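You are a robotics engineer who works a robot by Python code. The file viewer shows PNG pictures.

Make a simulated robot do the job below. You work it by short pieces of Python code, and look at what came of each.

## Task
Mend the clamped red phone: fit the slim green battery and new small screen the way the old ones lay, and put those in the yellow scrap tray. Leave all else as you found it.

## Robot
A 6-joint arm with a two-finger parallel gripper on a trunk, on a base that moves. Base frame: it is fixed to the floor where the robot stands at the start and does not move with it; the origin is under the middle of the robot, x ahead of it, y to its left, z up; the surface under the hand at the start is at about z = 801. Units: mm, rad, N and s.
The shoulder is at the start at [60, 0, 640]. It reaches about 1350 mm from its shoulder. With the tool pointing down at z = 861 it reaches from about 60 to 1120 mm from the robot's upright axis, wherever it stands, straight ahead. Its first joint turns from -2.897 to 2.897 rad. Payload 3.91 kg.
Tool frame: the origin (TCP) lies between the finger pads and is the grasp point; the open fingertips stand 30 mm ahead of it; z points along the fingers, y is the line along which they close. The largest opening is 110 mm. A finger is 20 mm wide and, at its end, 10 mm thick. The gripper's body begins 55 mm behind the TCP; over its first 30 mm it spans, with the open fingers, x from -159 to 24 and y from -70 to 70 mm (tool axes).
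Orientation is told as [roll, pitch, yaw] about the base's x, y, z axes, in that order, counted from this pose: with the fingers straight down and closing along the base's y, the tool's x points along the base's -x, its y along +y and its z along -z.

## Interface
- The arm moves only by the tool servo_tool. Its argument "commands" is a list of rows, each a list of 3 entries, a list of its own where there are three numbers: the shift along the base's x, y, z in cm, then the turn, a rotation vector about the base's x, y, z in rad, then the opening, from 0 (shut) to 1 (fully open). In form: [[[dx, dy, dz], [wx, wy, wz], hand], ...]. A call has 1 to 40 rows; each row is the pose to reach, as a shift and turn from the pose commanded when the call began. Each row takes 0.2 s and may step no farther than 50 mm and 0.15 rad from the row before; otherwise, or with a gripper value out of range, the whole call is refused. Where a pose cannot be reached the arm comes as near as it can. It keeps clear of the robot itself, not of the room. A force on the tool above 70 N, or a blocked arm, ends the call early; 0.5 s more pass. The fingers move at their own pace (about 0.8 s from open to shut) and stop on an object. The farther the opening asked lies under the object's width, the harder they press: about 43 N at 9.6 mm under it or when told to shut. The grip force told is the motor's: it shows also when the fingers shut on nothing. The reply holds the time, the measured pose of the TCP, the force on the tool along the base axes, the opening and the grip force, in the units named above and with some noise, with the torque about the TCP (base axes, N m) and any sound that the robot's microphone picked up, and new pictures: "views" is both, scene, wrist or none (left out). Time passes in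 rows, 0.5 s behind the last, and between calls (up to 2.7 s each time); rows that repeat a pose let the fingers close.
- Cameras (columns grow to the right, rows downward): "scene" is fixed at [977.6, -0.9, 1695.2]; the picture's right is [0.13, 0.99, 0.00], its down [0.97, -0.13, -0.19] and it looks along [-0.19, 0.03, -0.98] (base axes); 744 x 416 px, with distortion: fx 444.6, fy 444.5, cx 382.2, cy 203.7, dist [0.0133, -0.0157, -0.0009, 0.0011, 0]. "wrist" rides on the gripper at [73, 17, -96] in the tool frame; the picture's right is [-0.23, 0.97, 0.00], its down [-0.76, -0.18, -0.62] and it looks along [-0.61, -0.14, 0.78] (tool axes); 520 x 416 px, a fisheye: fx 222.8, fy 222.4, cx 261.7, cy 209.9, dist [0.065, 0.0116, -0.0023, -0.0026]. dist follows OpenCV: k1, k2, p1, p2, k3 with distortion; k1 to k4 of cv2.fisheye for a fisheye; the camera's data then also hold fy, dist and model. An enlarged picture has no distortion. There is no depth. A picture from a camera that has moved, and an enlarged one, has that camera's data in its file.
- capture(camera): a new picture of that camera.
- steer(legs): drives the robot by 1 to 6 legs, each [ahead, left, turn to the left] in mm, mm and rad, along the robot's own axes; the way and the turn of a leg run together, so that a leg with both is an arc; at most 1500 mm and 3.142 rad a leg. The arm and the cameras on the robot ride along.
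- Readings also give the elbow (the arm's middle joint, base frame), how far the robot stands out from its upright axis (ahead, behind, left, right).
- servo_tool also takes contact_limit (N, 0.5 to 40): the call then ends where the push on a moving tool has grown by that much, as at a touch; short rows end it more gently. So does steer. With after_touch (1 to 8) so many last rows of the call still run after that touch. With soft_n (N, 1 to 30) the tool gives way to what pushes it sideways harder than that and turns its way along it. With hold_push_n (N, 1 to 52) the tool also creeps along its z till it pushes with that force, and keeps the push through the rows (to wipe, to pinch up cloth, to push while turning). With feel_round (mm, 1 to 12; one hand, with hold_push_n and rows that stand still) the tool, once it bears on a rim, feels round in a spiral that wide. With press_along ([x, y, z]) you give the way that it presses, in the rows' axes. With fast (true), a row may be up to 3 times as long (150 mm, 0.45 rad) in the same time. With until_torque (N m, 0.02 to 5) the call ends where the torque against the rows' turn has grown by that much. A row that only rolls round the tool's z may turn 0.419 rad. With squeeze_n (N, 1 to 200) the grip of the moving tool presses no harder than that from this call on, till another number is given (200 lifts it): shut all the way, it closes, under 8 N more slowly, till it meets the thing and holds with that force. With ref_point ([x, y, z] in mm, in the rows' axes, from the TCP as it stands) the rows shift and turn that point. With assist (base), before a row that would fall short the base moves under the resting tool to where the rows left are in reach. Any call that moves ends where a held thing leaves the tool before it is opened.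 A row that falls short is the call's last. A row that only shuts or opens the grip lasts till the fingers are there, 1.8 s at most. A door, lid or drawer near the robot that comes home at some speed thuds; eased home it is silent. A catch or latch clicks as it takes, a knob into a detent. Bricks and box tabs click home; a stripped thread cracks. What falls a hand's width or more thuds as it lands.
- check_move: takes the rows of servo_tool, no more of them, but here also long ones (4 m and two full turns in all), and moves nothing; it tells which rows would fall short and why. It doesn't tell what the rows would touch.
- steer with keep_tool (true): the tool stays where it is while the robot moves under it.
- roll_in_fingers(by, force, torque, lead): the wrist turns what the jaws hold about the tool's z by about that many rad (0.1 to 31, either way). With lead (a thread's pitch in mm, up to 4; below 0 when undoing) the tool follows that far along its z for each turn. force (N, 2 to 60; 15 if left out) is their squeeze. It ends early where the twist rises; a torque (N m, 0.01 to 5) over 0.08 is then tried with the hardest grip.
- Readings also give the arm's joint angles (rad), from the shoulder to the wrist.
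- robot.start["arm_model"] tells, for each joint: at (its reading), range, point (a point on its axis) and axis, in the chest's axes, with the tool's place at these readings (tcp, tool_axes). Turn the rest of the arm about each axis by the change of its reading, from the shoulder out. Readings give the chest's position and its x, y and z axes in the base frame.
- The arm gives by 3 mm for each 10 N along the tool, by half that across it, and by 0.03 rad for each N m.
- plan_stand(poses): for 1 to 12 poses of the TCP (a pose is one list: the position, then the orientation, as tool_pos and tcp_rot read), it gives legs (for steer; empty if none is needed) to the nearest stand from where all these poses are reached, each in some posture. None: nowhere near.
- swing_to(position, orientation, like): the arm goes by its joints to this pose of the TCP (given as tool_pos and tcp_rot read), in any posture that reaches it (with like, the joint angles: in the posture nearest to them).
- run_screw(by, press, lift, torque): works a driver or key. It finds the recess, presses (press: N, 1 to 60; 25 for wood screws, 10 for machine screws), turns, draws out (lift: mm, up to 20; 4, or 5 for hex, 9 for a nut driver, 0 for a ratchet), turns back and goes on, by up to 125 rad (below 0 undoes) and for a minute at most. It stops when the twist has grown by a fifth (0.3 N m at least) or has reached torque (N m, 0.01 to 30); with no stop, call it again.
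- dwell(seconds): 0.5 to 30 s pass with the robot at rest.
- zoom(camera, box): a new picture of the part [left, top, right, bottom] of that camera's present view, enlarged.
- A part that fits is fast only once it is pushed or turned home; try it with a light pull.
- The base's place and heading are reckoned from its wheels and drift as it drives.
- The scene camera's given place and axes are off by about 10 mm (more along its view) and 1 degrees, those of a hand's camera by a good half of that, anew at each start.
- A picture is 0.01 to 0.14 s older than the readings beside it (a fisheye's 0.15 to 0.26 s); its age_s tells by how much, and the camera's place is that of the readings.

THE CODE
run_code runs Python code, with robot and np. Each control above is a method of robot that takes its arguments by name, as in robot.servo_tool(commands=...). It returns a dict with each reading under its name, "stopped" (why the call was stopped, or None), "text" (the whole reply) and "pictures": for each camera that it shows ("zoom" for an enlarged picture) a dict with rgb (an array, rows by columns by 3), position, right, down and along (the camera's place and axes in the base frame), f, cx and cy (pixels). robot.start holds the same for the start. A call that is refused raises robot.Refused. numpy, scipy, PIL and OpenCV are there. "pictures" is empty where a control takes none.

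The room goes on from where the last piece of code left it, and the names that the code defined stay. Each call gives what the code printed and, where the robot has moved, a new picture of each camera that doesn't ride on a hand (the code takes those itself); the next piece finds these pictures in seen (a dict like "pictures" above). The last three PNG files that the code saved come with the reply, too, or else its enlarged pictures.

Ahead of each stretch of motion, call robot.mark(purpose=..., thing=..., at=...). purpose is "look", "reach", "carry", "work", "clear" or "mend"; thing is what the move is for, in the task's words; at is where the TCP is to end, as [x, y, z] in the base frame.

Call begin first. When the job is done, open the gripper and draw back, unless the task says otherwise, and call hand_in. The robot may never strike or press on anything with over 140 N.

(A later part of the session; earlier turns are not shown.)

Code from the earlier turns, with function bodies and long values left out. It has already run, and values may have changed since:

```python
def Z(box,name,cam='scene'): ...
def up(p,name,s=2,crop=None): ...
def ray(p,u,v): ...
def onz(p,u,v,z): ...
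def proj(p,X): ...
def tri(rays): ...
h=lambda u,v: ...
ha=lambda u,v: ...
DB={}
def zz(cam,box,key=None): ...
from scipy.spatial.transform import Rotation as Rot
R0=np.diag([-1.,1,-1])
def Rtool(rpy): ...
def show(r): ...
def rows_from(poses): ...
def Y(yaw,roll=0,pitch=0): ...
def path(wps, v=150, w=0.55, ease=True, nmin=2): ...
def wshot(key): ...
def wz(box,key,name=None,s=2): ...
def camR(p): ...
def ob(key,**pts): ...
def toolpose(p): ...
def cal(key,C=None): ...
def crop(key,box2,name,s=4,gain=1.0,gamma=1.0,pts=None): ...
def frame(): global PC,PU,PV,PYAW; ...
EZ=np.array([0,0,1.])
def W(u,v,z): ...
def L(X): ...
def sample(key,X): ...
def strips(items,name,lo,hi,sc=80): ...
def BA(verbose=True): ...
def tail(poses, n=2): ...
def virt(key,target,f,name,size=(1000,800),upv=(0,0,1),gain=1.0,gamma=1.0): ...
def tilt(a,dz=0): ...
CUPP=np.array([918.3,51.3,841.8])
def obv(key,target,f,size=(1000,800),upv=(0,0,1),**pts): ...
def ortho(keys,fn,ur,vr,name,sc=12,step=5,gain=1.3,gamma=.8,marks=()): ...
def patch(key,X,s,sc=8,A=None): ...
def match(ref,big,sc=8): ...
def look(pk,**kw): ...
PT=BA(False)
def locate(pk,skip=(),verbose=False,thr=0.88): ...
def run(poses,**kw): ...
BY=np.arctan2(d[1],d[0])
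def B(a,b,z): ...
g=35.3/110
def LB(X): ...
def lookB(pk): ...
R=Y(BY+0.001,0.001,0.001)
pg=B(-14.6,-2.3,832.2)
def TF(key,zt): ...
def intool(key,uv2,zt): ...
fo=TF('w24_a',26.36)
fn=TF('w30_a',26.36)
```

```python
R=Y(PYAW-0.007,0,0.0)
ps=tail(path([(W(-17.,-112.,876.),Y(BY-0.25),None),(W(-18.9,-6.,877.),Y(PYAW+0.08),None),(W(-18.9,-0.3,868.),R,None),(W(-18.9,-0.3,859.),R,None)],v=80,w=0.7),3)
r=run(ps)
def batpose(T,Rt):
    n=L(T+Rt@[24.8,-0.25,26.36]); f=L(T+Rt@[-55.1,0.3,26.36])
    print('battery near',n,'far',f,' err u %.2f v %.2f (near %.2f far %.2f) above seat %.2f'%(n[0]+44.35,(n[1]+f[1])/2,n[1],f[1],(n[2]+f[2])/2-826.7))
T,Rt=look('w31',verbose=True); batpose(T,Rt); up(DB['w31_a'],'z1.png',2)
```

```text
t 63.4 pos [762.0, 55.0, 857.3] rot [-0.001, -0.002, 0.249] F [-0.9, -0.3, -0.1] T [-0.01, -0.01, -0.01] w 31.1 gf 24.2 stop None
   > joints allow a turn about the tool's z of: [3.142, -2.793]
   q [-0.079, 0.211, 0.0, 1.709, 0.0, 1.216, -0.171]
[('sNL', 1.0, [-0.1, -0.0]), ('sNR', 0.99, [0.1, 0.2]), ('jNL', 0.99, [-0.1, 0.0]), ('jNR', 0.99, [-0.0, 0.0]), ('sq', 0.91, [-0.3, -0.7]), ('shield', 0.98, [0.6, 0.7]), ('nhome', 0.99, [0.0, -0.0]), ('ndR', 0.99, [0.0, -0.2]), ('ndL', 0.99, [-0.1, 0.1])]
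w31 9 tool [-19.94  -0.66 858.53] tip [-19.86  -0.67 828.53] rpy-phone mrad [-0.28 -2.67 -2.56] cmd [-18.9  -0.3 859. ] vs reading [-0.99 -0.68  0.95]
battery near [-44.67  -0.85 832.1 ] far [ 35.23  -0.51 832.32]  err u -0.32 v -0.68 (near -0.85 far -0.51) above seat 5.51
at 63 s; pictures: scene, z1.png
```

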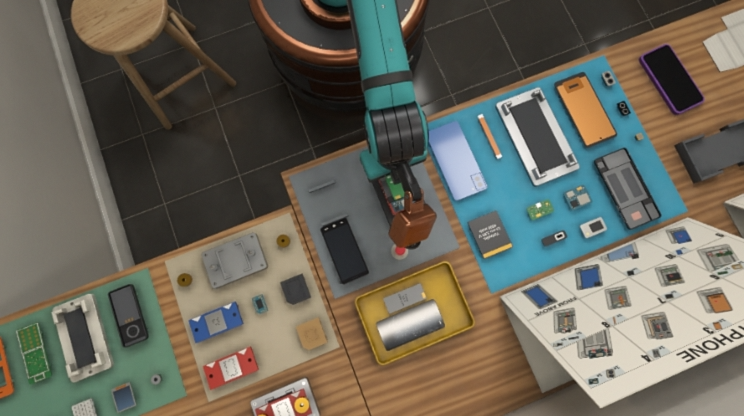

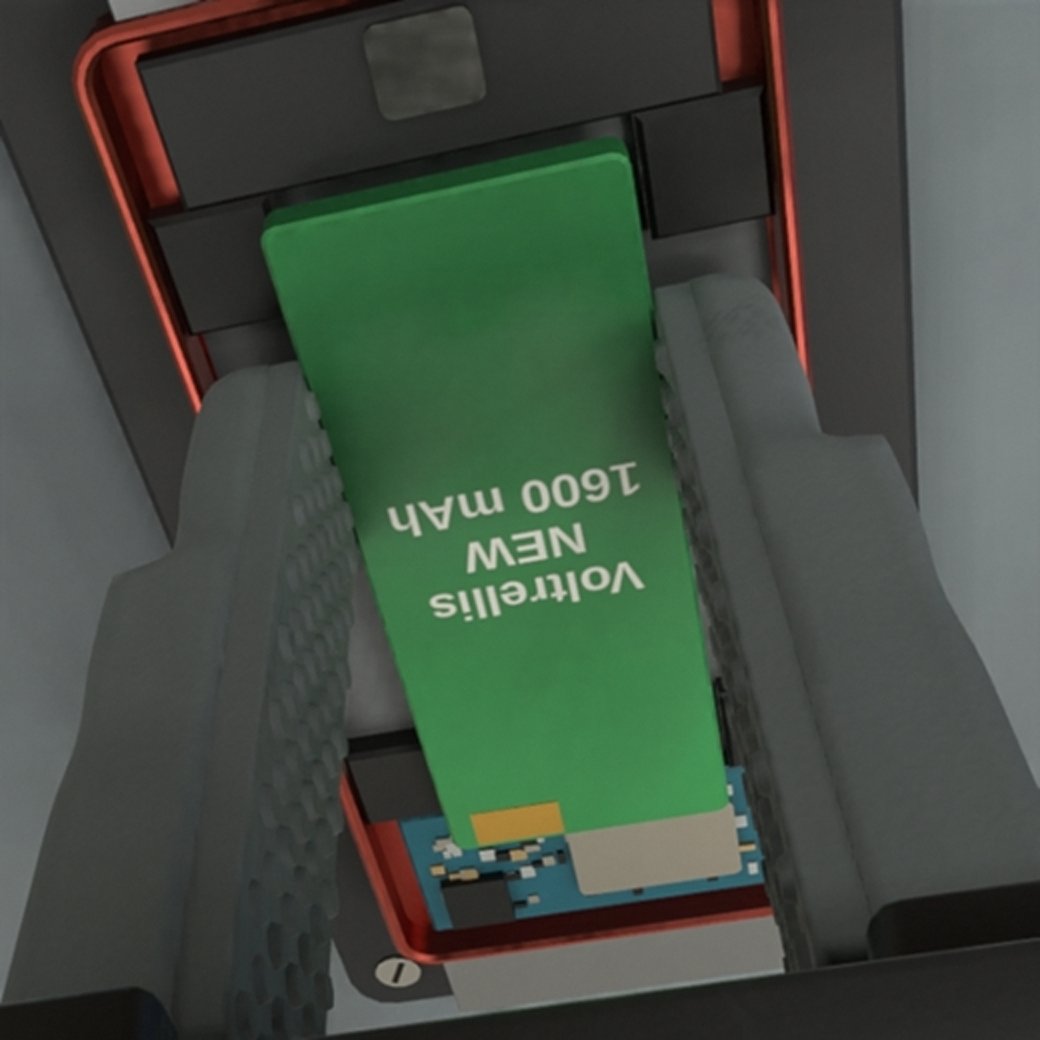

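```python
R=Y(PYAW-0.010,0,0.001)
r=run([(W(-18.6,0.2,z),R,0.) for z in (858.2,857.6,857.4)])
T,Rt=look('w32',skip=('sq',)); batpose(T,Rt); up(DB['w32_a'],'z1.png',1)
```

```text
t 64.1 pos [761.4, 55.7, 857.7] rot [0.001, 0.0, 0.24] F [-0.1, 0.2, -1.3] T [-0.03, 0.03, 0.0] w 31.1 gf 23.9 stop None
   > joints allow a turn about the tool's z of: [3.142, -2.793]
   q [-0.079, 0.213, 0.0, 1.707, 0.0, 1.218, -0.162]
w32 8 tool [-19.8    0.59 857.58] tip [-19.76   0.61 827.58] rpy-phone mrad [  0.67  -1.33 -10.57] cmd [-18.6   0.2 857.4] vs reading [-0.42 -0.06 -0.2 ]
battery near [-44.57   0.62 831.19] far [ 35.34   0.33 831.3 ]  err u -0.22 v 0.47 (near 0.62 far 0.33) above seat 4.54
at 64 s; pictures: scene, z1.png
```

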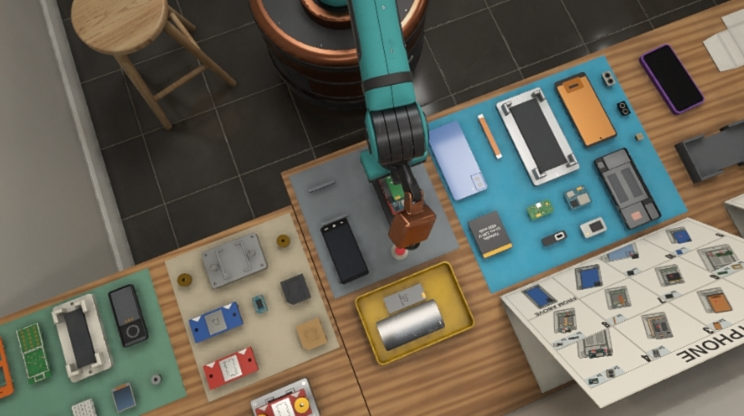

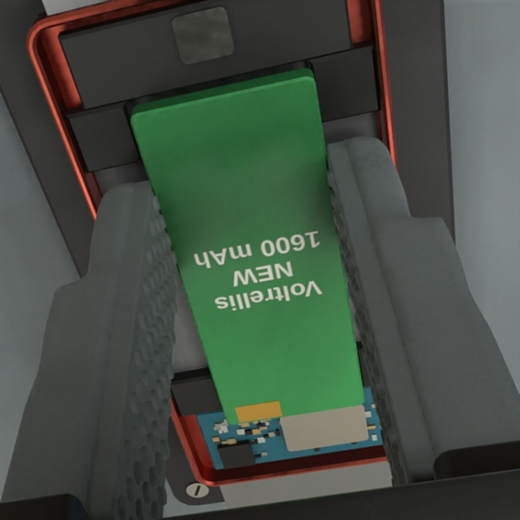

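```python
r=run([(W(-18.45,0.0,z),R,0.) for z in (856.6,855.6,854.6,853.6,852.6,851.8)],contact_limit=3)
T,Rt=look('w33',skip=('sq',)); batpose(T,Rt); up(DB['w33_a'],'z1.png',2)
```

```text
t 65.6 pos [763.1, 55.1, 855.6] rot [0.001, 0.0, 0.242] F [-3.3, -0.7, 1.4] T [0.0, 0.0, 0.06] w 31.1 gf 24.0 stop stopped in row 5: the force on the tool changed by as much as was asked; the commanded pose now lies on the row's line, as far along as the tool got
   > joints allow a turn about the tool's z of: [3.142, -2.793]
   > stopped in row 5: the force on the tool changed by as much as was asked; the commanded pose now lies on the row's line, as far along as the tool got
   q [-0.079, 0.216, 0.0, 1.709, 0.0, 1.215, -0.166]
w33 8 tool [-18.79  -0.25 855.09] tip [-18.75  -0.21 825.09] rpy-phone mrad [ 1.35 -1.15 -9.31] cmd [-18.45  -0.   854.56] vs reading [-0.74  0.58  0.53]
battery near [-43.56  -0.23 828.7 ] far [ 36.34  -0.42 828.79]  err u 0.79 v -0.33 (near -0.23 far -0.42) above seat 2.04
at 66 s; pictures: scene, z1.png
```

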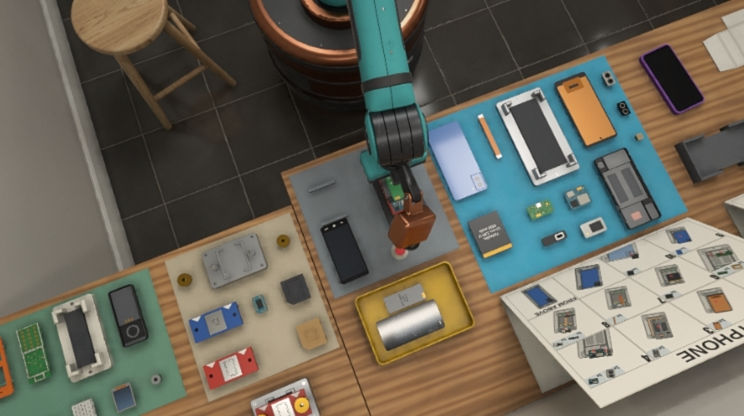

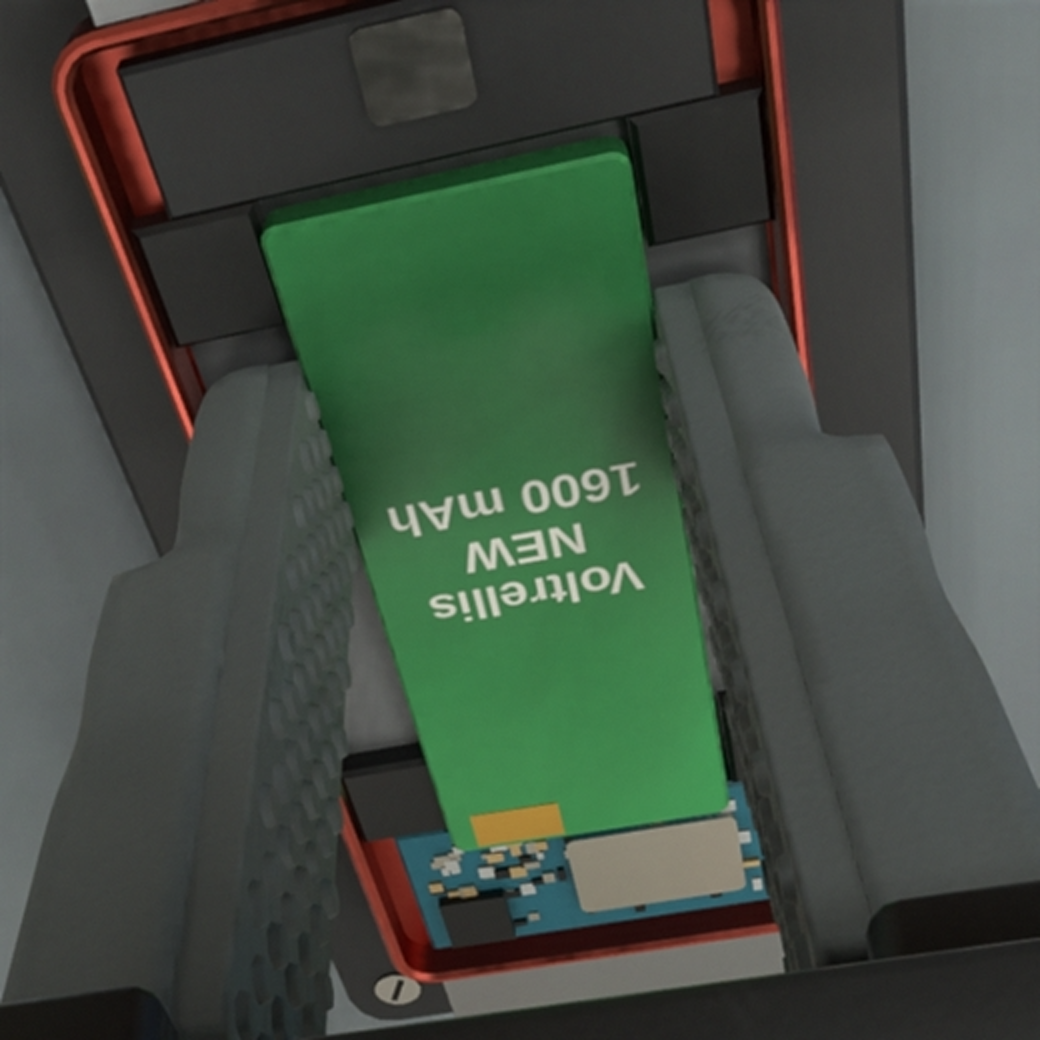

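```python
robot.mark(purpose='work',thing='slim green battery',at=list(W(-19.5,0.,853.)))
r=run([(W(-19.1,0.1,z),R,0.) for z in (854,853,852,851,850,849,848.3)],contact_limit=14)
T,Rt=look('w34',skip=('sq',)); batpose(T,Rt); up(DB['w34_a'],'z1.png',2)
```

```text
t 67.2 pos [761.9, 55.4, 853.4] rot [-0.001, 0.001, 0.242] F [1.6, -1.3, 10.4] T [-0.03, 0.12, 0.01] w 31.1 gf 23.6 stop None
   > joints allow a turn about the tool's z of: [3.142, -2.793]
   q [-0.079, 0.216, 0.0, 1.712, -0.002, 1.211, -0.162]
w34 10 tool [-19.63  -0.09 853.1 ] tip [-19.63  -0.11 823.1 ] rpy-phone mrad [ -0.43   0.11 -10.12] cmd [-19.1   0.1 848.3] vs reading [-0.31  0.16 -0.23]
battery near [-44.43  -0.1  826.74] far [ 35.47  -0.36 826.73]  err u -0.08 v -0.23 (near -0.10 far -0.36) above seat 0.04
at 67 s; pictures: scene, z1.png
```

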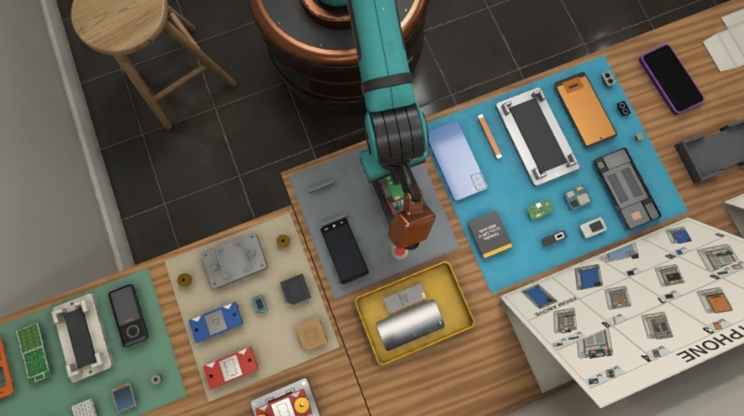

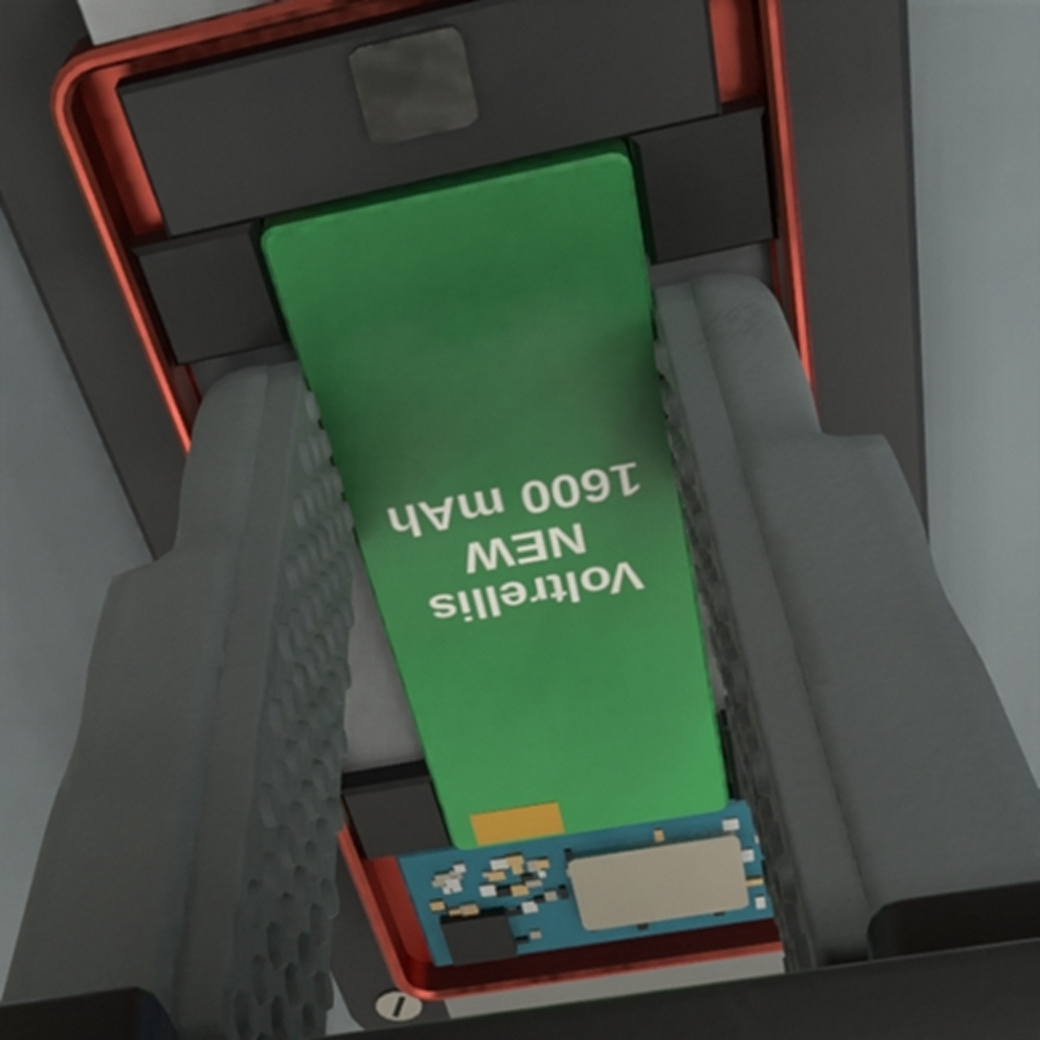

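```python
r=run([(W(-19.1,0.1,z),R,0.) for z in (846.5,845.3)])
g=32.7/110
robot.mark(purpose='clear',thing='slim green battery',at=list(W(-19.1,0.,868.)))
r=run([(W(-19.1,0.1,849.5),R,0.),(W(-19.1,0.1,852.3),R,0.),(W(-19.1,0.1,852.6),R,g),(W(-19.1,0.1,852.8),R,g)])
```

```text
t 67.8 pos [761.8, 55.3, 853.4] rot [0.001, 0.0, 0.24] F [1.4, -1.1, 17.6] T [-0.04, 0.1, 0.02] w 31.1 gf 24.0 stop None
   > joints allow a turn about the tool's z of: [3.142, -2.793]
   q [-0.079, 0.216, 0.0, 1.712, 0.0, 1.21, -0.162]
t 68.9 pos [761.9, 55.6, 853.4] rot [0.001, 0.001, 0.24] F [-0.8, -1.6, 0.9] T [-0.01, 0.0, 0.01] w 31.9 gf 1.0 stop None
   > joints allow a turn about the tool's z of: [3.142, -2.793]
   q [-0.079, 0.215, 0.0, 1.712, -0.002, 1.211, -0.162]
at 69 s; pictures: scene
```

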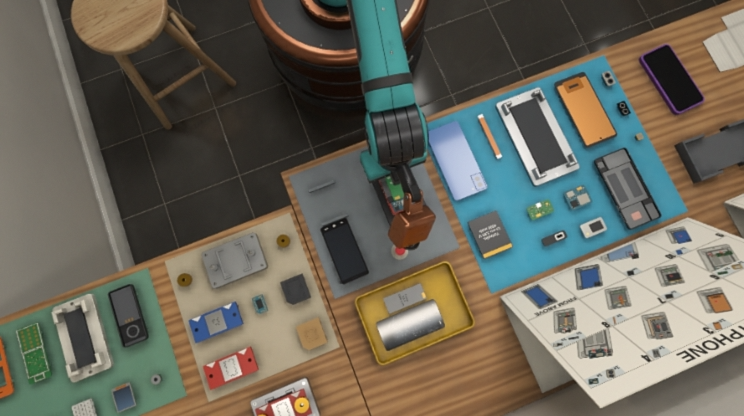

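```python
g=34.6/110
r=run([(W(-19.1,0.2,853.0),R,g)])
```

```text
t 69.7 pos [761.9, 55.5, 853.5] rot [0.001, 0.001, 0.24] F [0.5, -0.9, 0.2] T [-0.02, -0.06, 0.0] w 34.1 gf 0.0 stop None
   > joints allow a turn about the tool's z of: [3.142, -2.793]
   q [-0.079, 0.215, 0.0, 1.712, -0.002, 1.211, -0.161]
at 70 s; pictures: scene
```

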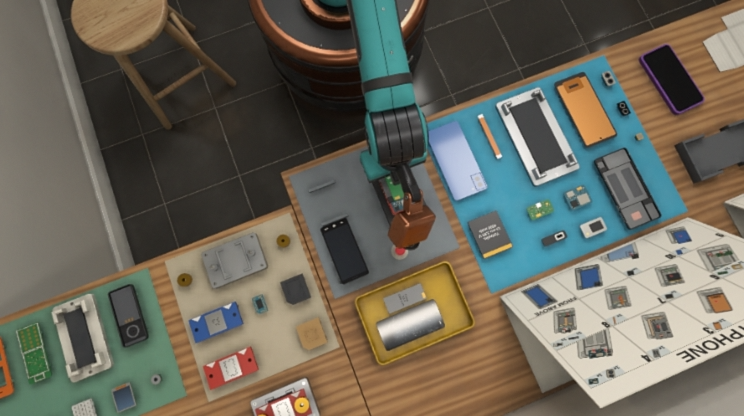

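```python
r=run([(W(-19.1,0.2,z),R,g) for z in (855,858.5,863,867,868)])
T,Rt=look('w35'); up(DB['w35_a'],'z1.png',2)
ortho(['w35_a','w35_b'],lambda u,v:W(u,v,826.7+0*u),(-68,68),(-36,36),'z2.png',sc=8)
# new screen frame
pts=np.array([PT[n] for n in ('ndL','ndR','nhome','ndispL','ndispR','ndispFL','ndispFR','ncam')])
cc=pts.mean(0); NZ=np.linalg.svd(pts-cc)[2][2]; NZ*=np.sign(NZ[2])
NU=PT['ndispFL']+PT['ndispFR']-PT['ndispL']-PT['ndispR']; NU-=NZ*(NU@NZ); NU/=np.linalg.norm(NU); NV=np.cross(NZ,NU)
NC=(PT['ndL']+PT['ndR']+PT['nhome'])/3+55.1*NU
RN=Rot.from_matrix(np.c_[NU,NV,NZ]); print(NC,L(NC),RN.as_euler('xyz')*1000,(pts-cc)@NZ)
def NS(u,v,w): return NC+np.multiply.outer(u,NU)+np.multiply.outer(v,NV)+np.multiply.outer(w,NZ)
def vray(key,target,f,u,v,size=(1000,800)):
    c=cal(key); a=np.array(target,float)-c['position']; a/=np.linalg.norm(a); rr=np.cross(a,EZ); rr/=np.linalg.norm(rr); dd=np.cross(a,rr)
    return c['position'],a+(u-size[0]/2)*rr/f+(v-size[1]/2)*dd/f
for uv,z in (((420,528),800.4),((461,503),800.4),((205,395),800.4)):
    o,d=vray('w9_ns',W(135.,-145.,810.),2600,*uv); print('far rib',L(o+d*(z-o[2])/d[2]))
for uv,z in (((572,457),800.4),((567,437),807.2),((582,407),807.2)):
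    o,d=vray('w26_b',W(95.,-165.,808.),1100,*uv); print('mid rib',L(o+d*(z-o[2])/d[2]))
ortho(['s0_ns6'],lambda u,v:NS(u,v,0*u),(-72,72),(-40,40),'z3.png',sc=8)
```

```text
t 71.0 pos [761.1, 54.6, 867.4] rot [-0.001, 0.003, 0.242] F [-0.3, 1.0, 0.7] T [-0.04, -0.01, 0.0] w 34.8 gf 0.1 stop None
   > joints allow a turn about the tool's z of: [3.142, -2.793]
   q [-0.079, 0.208, 0.0, 1.693, -0.002, 1.239, -0.162]
w35 11 tool [-20.53   0.7  867.88] tip [-20.57   0.67 837.88] rpy-phone mrad [ -0.95   1.36 -10.52] cmd [-19.1   0.2 868. ] vs reading [-0.88  1.15  0.49]
[903.37 -58.17 810.2 ] [  89.07 -145.22  810.2 ] [  -0.31 -105.74  273.87] [ 0.03  0.01  0.03 -0.11  0.04  0.12 -0.05 -0.06]
far rib [ 145.83 -145.    800.4 ]
far rib [ 140.31 -145.04  800.4 ]
far rib [ 146.17 -176.69  800.4 ]
mid rib [  95.38 -176.92  800.4 ]
mid rib [  93.99 -176.37  807.2 ]
mid rib [  99.84 -176.1   807.2 ]
at 71 s; pictures: scene, z1.png, z2.png, z3.png
```

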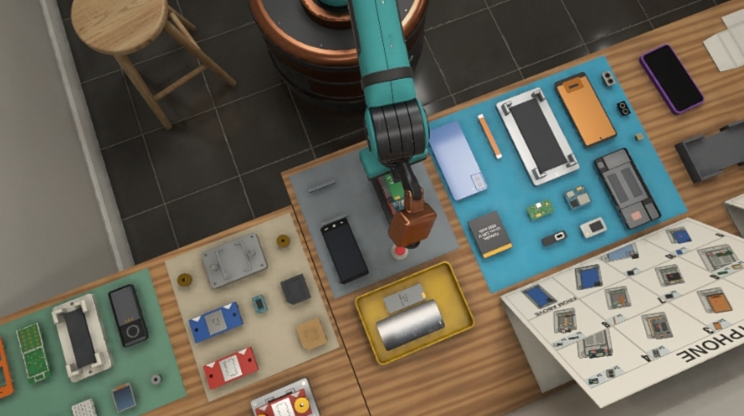

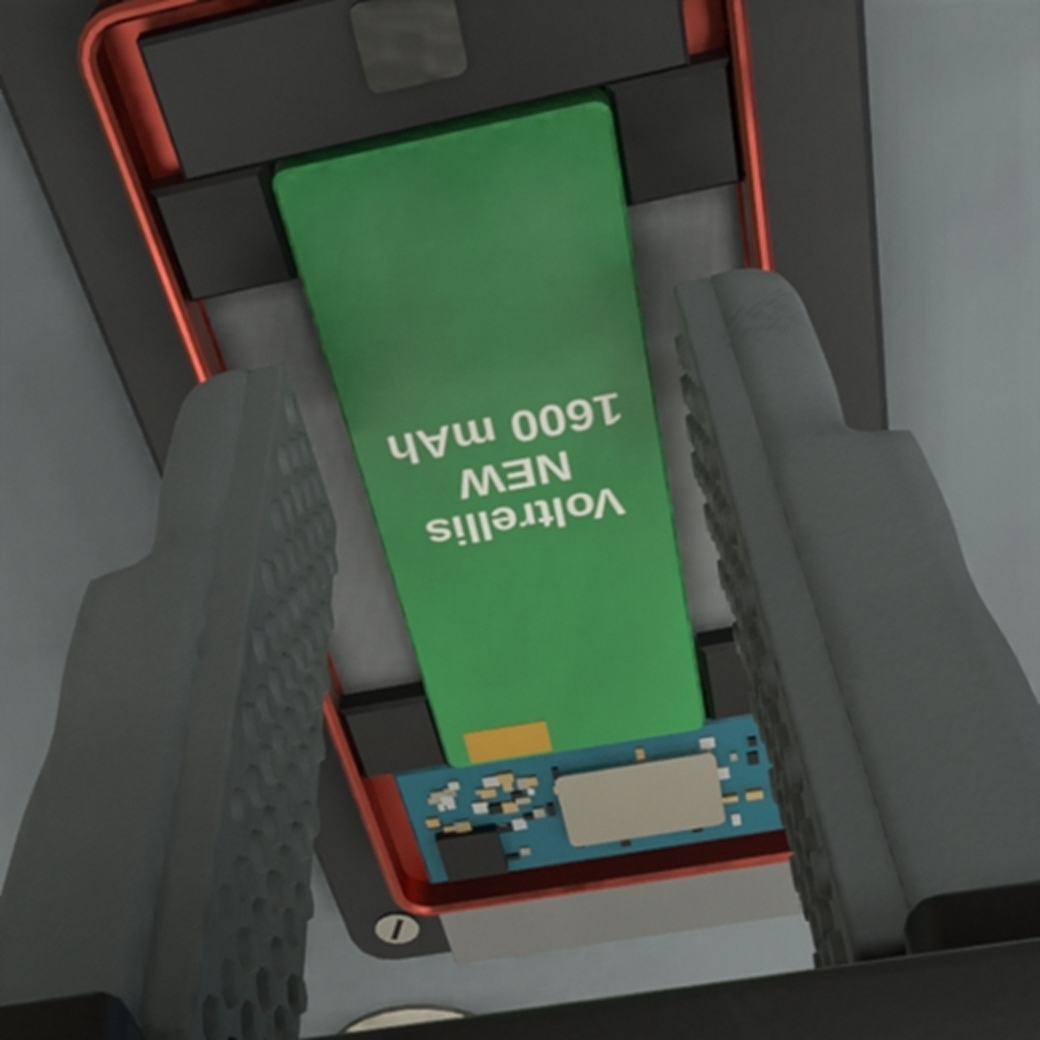

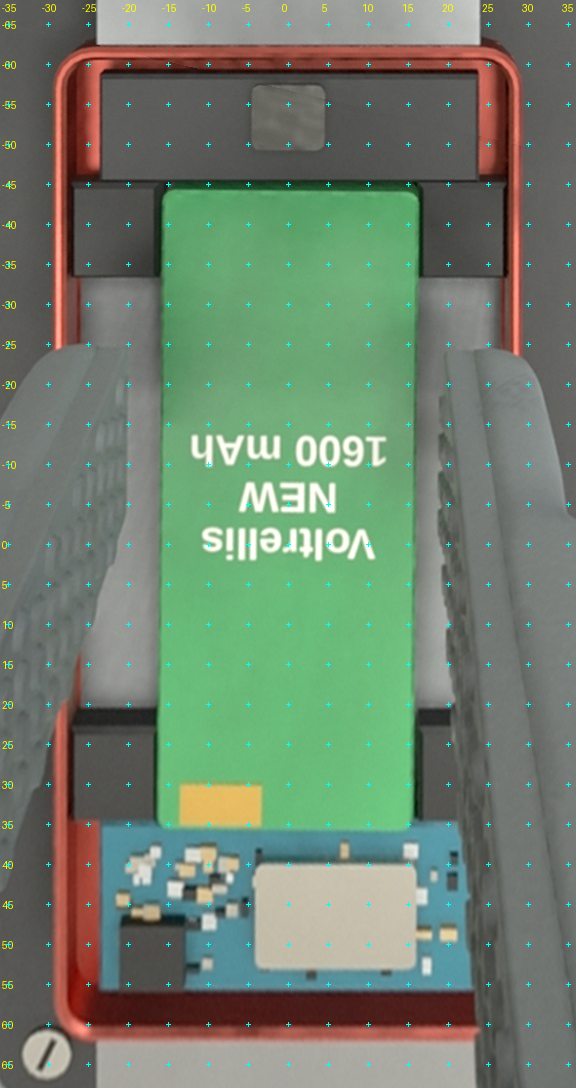

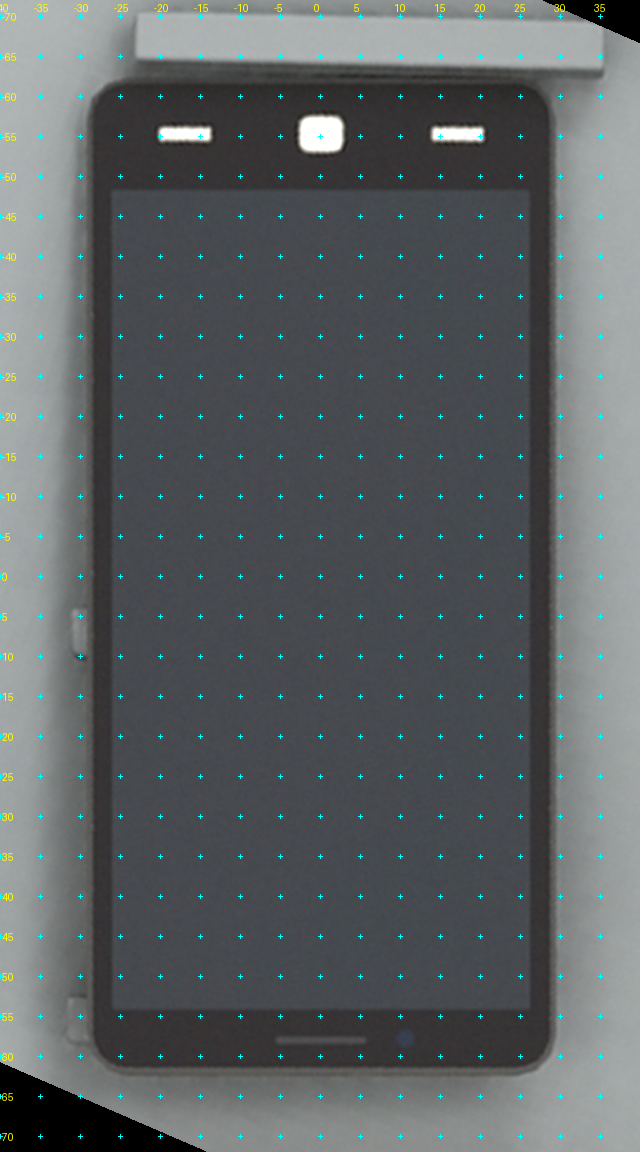

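```python
robot.mark(purpose='reach',thing='suction cup',at=list(CUPP))
R=Y(PYAW)
CP=CUPP+[0.6,0.1,-0.2]
r=run(tail(path([(W(0.,-5.,879.),R,g),(CP-10*PU+3*PV+[0,0,37],R,0.4),(CP+[0,0,24],R,0.4),(CP,R,0.4)],v=130),3))
wshot('w36'); wz([205,130,345,270],'w36_a','z1.png'); wz([250,0,405,130],'w36_d'); wz([45,35,155,145],'w36_b')
T,Rt=locate('w36',verbose=True); print(T)
```

```text
t 73.6 pos [918.7, 52.6, 842.4] rot [-0.004, -0.002, 0.248] F [-0.1, -0.2, 0.7] T [0.01, -0.03, -0.02] w 42.2 gf 0.0 stop None
   > joints allow a turn about the tool's z of: [3.142, -2.793]
   q [-0.061, 0.476, 0.0, 1.349, -0.003, 1.311, -0.187]
[('sFR', 0.94, [-0.1, -0.0]), ('sFL', 0.99, [0.1, -0.2]), ('nhome', 0.99, [-0.0, 0.1]), ('ndR', 0.99, [0.1, 0.1]), ('ndL', 1.0, [-0.1, 0.1])]
w36 5 tool [131.37 -42.06 843.52] tip [131.42 -42.17 813.52] rpy-phone mrad [-3.59 -1.69 -4.19] cmd [131.43 -42.99 841.6 ] vs reading [-0.37 -0.28  1.1 ]
[918.61  52.28 843.52]
at 74 s; pictures: scene, z1.png
```

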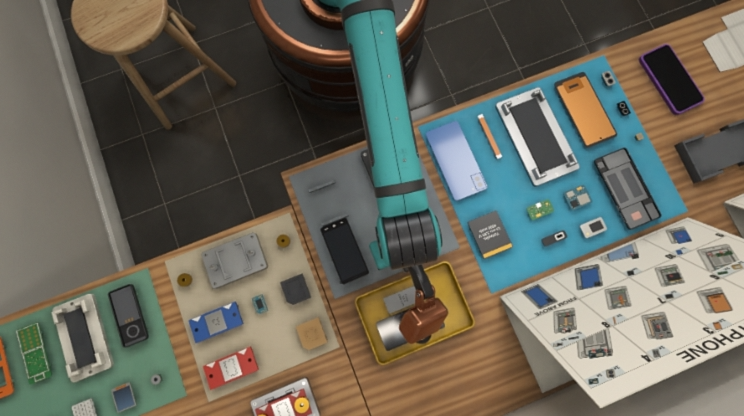

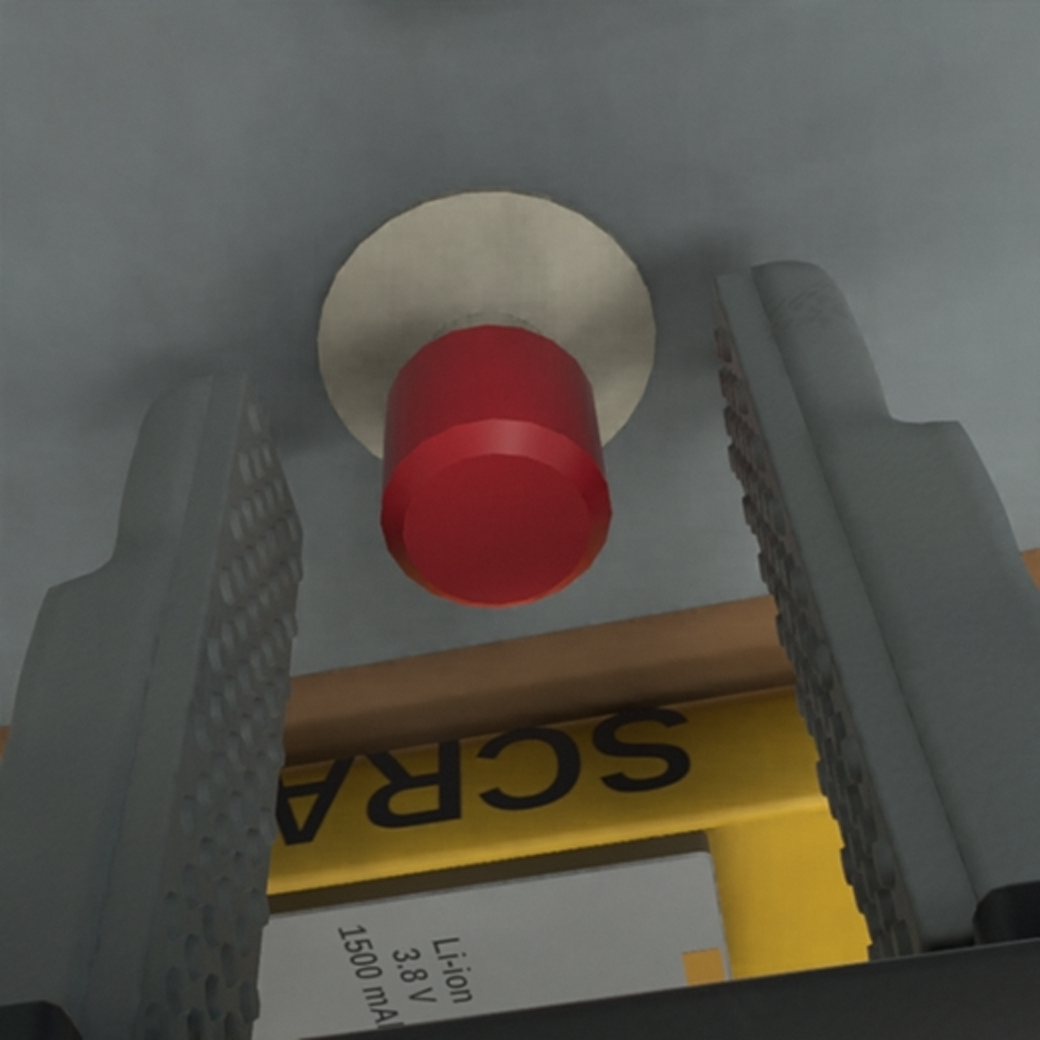

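```python
p0=CP+[-0.3,-0.3,-0.7]; R=Y(PYAW,0.002,0.001)
r=run([(p0,R,0.28),(p0,R,0.0)],squeeze_n=200)
wshot('w37'); wz([205,130,345,270],'w37_a','z1.png',1); wz([250,0,405,130],'w37_d'); wz([45,35,155,145],'w37_b')
T37,Rt37=locate('w37'); print(T37)
assert 17<r['width']<20.5
robot.mark(purpose='carry',thing='suction cup',at=list(NS(-2.,-1.,41.)))
r=run(tail(path([(p0+[0,-5,20],R,0.),(NS(-2.,6.,60.),RN,0.),(NS(-1.5,-1.,52.),RN,0.),(NS(-1.5,-1.,45.),RN,0.)],v=100),3))
wshot('w38'); wz([205,130,345,270],'w38_a','z2.png',1); wz([185,20,320,140],'w38_b','z3.png'); wz([360,90,470,200],'w38_c')
T,Rt=locate('w38',verbose=True,skip=('btxt1','btxt2','bpad')); print(RN.inv().apply(T+Rt@[0,0,40.8]-NC),(RN.inv()*Rot.from_matrix(Rt@R0)).as_rotvec()*1000)
```

```text
t 74.3 pos [917.6, 50.7, 842.9] rot [0.006, -0.004, 0.25] F [0.1, 1.2, 2.5] T [-0.04, -0.03, -0.01] w 18.6 gf 42.5 stop None
   > joints allow a turn about the tool's z of: [3.142, -2.793]
   q [-0.058, 0.476, 0.0, 1.349, 0.005, 1.309, -0.192]
w37 6 tool [130.79 -43.13 842.21] tip [130.92 -43.   812.21] rpy-phone mrad [ 4.34 -4.54 -3.44] cmd [131.07 -43.2  840.9 ] vs reading [ 0.47 -0.22 -0.1 ]
[918.31  51.1  842.21]
t 77.3 pos [897.9, -60.7, 855.2] rot [-0.001, -0.104, 0.273] F [0.3, 0.2, -0.6] T [0.0, 0.01, 0.0] w 18.6 gf 43.1 stop None
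   > joints allow a turn about the tool's z of: [3.316, -2.618]
   q [0.082, 0.401, 0.0, 1.442, 0.038, 1.194, -0.368]
[('nhome', 0.99, [-0.0, 0.0]), ('ndR', 0.99, [-0.1, 0.1]), ('ndL', 0.99, [0.1, -0.1])]
w38 3 tool [  82.25 -147.56  855.33] tip [  85.39 -147.54  825.49] rpy-phone mrad [  -1.31 -104.76   20.31] cmd [  82.86 -146.34  854.79] vs reading [-0.59 -1.03  0.13]
[-2.11 -2.25  4.8 ] [-1.16  0.98 -1.56]
at 77 s; pictures: scene, z1.png, z2.png, z3.png
```

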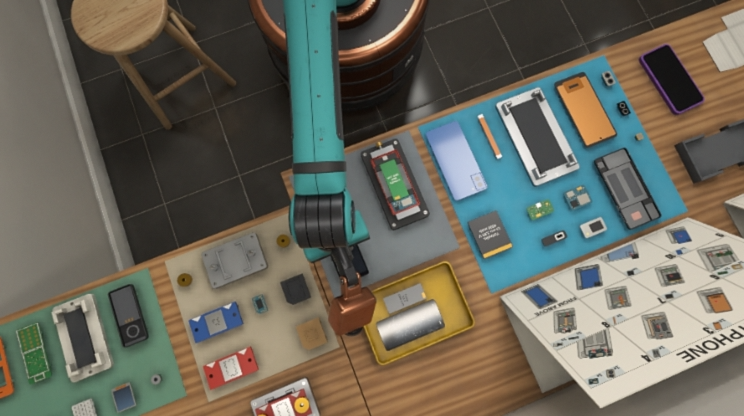

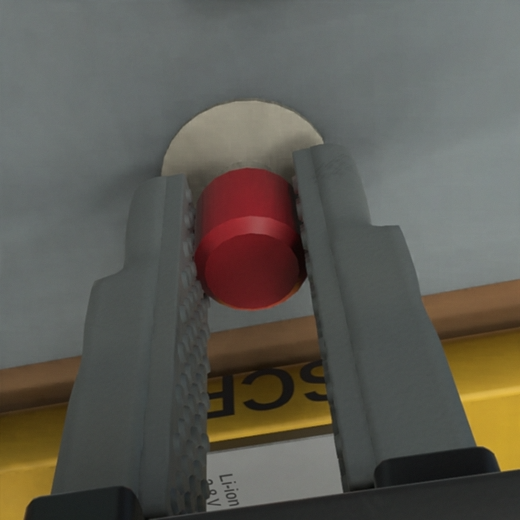

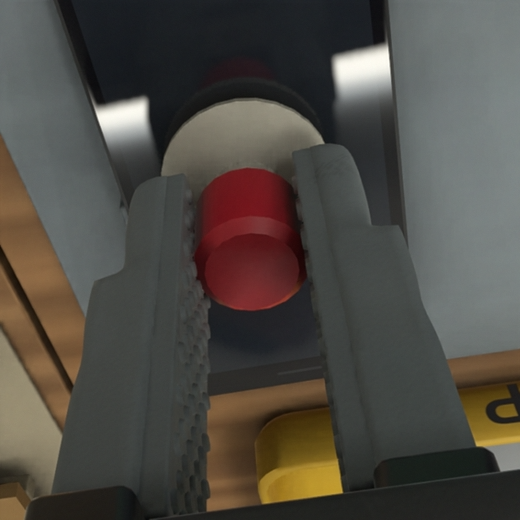

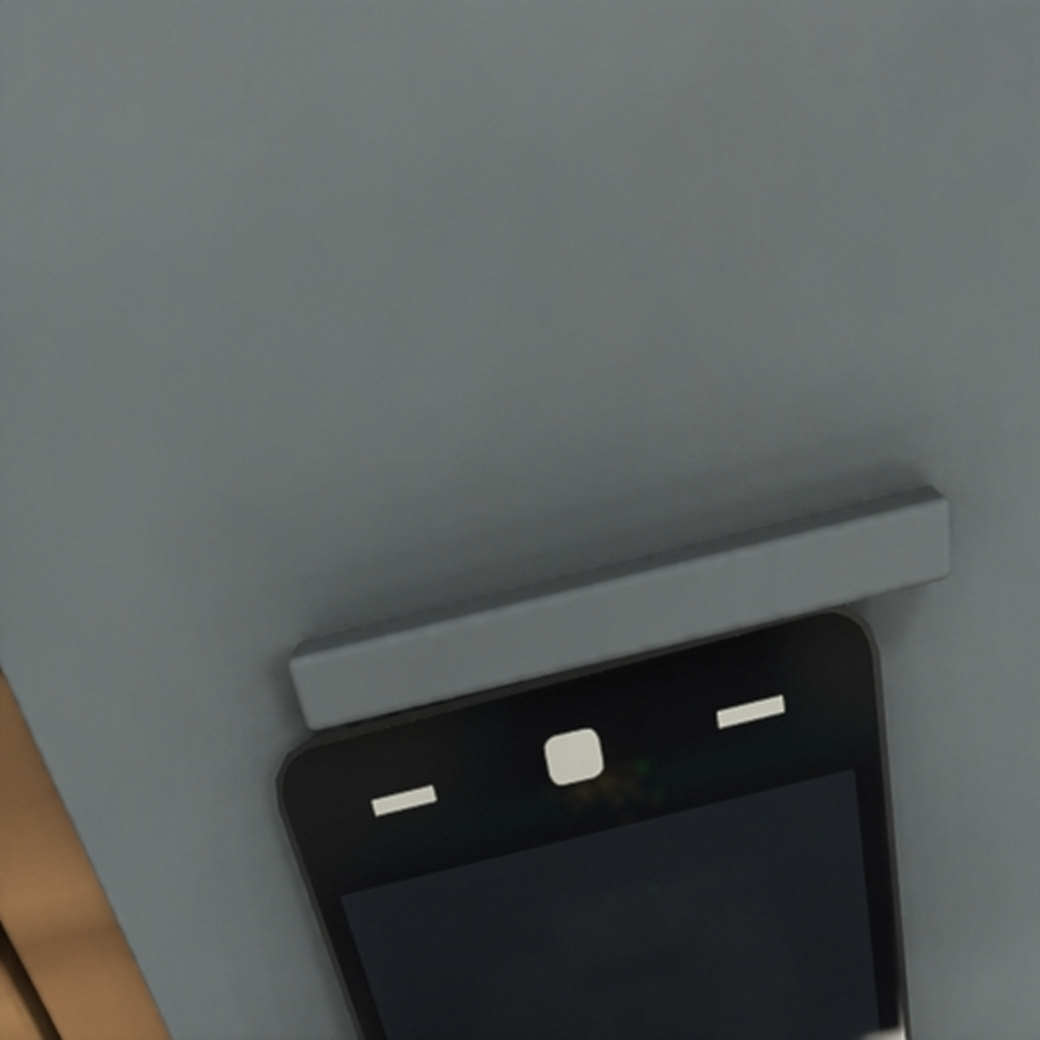

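```python
zz('scene',[355,135,430,205],'s38_ph1'); zz('scene',[365,170,440,240],'s38_ph2')
ortho(['s38_ph2','s38_ph1'],lambda u,v:W(u,v,826.7+0*u),(-68,68),(-36,36),'z1.png',sc=8)
robot.mark(purpose='work',thing='new small screen',at=list(NS(-2.,-1.,41.)))
R=RN*Rot.from_rotvec([0,-0.003,0])
r=run([(NS(-1.5,-0.7,w),R,0.) for w in (43,41.3,40,38.5,37,35.5,34.3)],contact_limit=16)
wshot('w39'); wz([205,130,345,270],'w39_a','z2.png'); wz([185,20,320,140],'w39_b','z3.png')
```

```text
t 78.9 pos [897.5, -60.0, 850.6] rot [0.0, -0.106, 0.273] F [-2.2, 1.5, 12.3] T [0.02, 0.02, 0.03] w 18.6 gf 42.9 stop None
   > joints allow a turn about the tool's z of: [3.316, -2.618]
   q [0.082, 0.407, 0.0, 1.447, 0.04, 1.185, -0.368]
at 79 s; pictures: scene, z1.png, z2.png, z3.png
```

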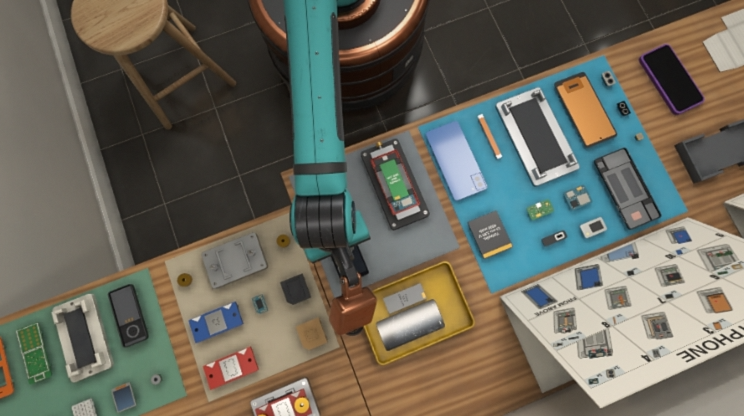

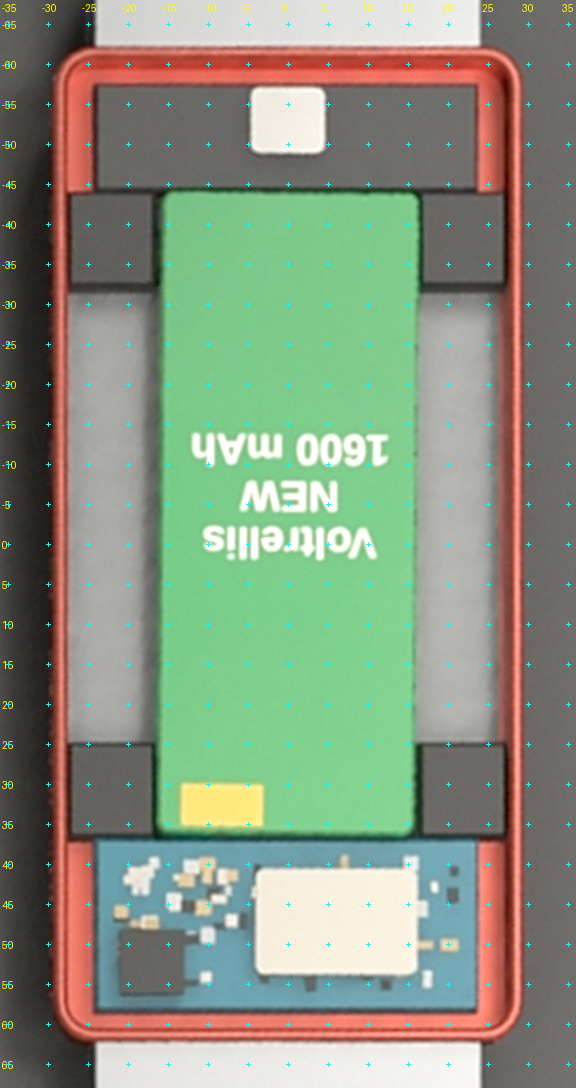

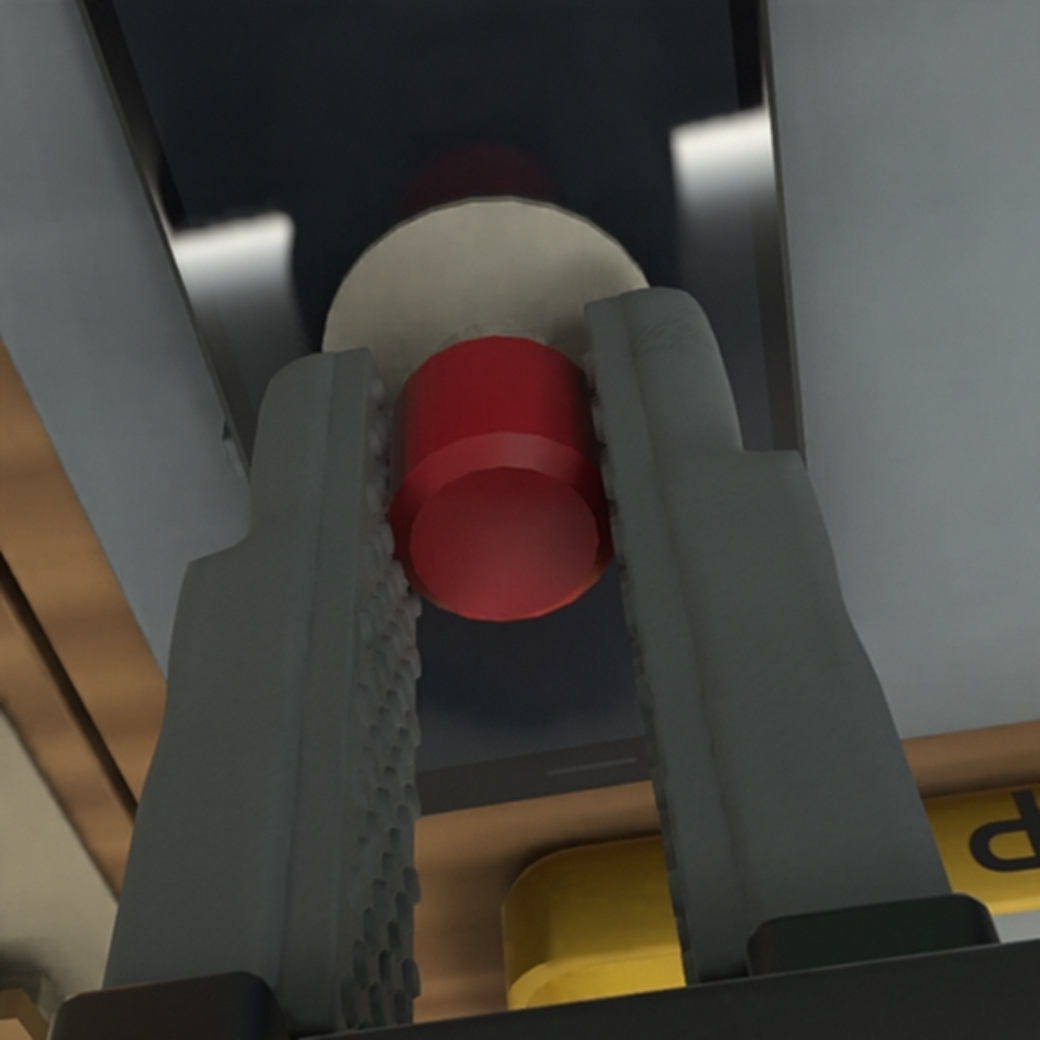

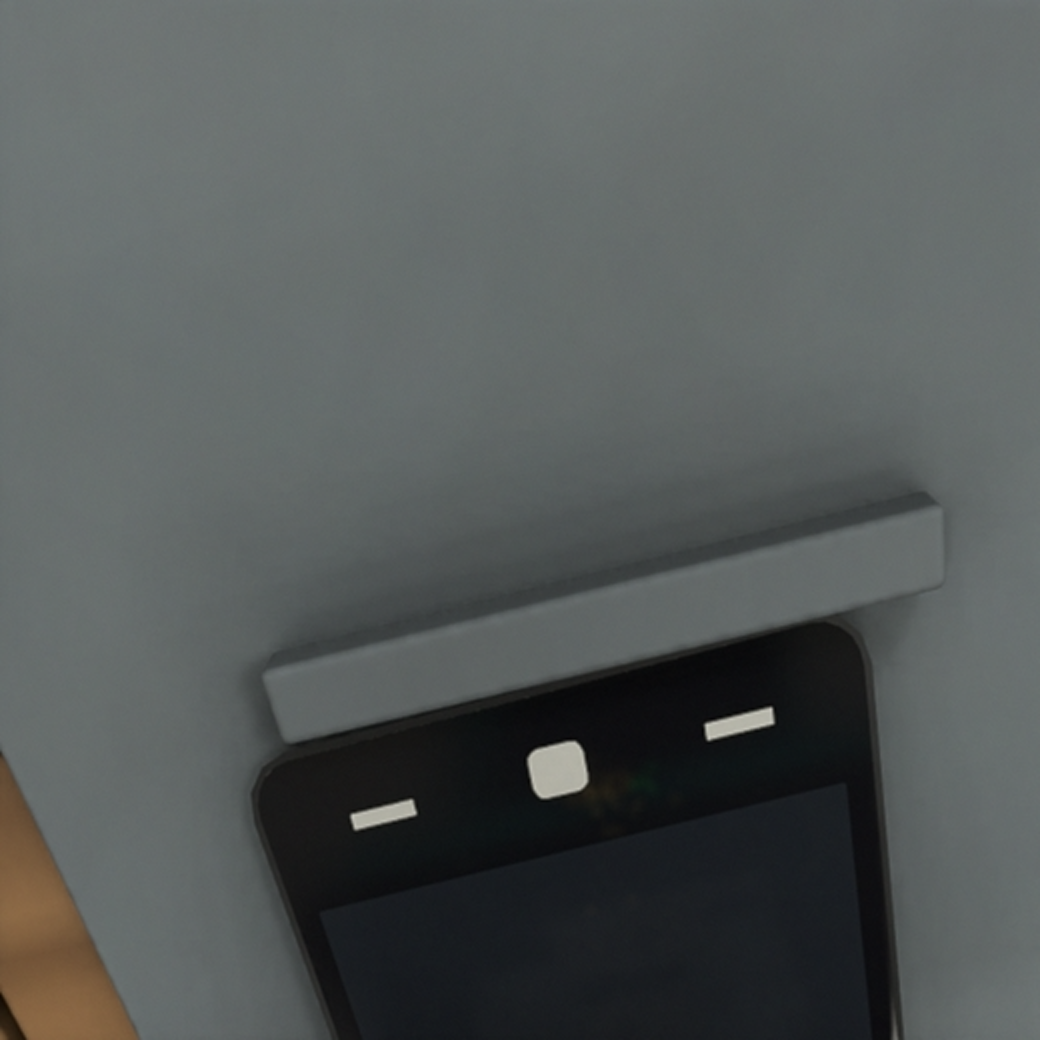

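```python
robot.mark(purpose='carry',thing='new small screen',at=list(W(-2.,-1.,871.)))
pc0=NS(-1.5,-0.7,40.5)
r=run([(NS(-1.5,-0.7,32.8),R,0.),(NS(-1.5,-0.7,33.),R,0.),(NS(-1.5,-0.7,38.),R,0.)]+[(pc0+a*PU+[0,0,z],R,0.) for a,z in ((0.5,1.5),(1.3,5),(2,10),(2.3,16),(2.3,19))])
wshot('w40'); wz([205,130,345,270],'w40_a','z2.png'); wz([185,20,320,140],'w40_b','z3.png'); wz([250,200,320,260],'w40_e')
```

```text
t 80.9 pos [899.8, -59.4, 869.4] rot [-0.001, -0.106, 0.273] F [-0.1, 0.7, -0.2] T [-0.05, 0.0, 0.0] w 18.6 gf 42.6 stop None
   > joints allow a turn about the tool's z of: [3.316, -2.618]
   q [0.08, 0.403, 0.0, 1.417, 0.038, 1.216, -0.365]
at 81 s; pictures: scene, z2.png, z3.png
```

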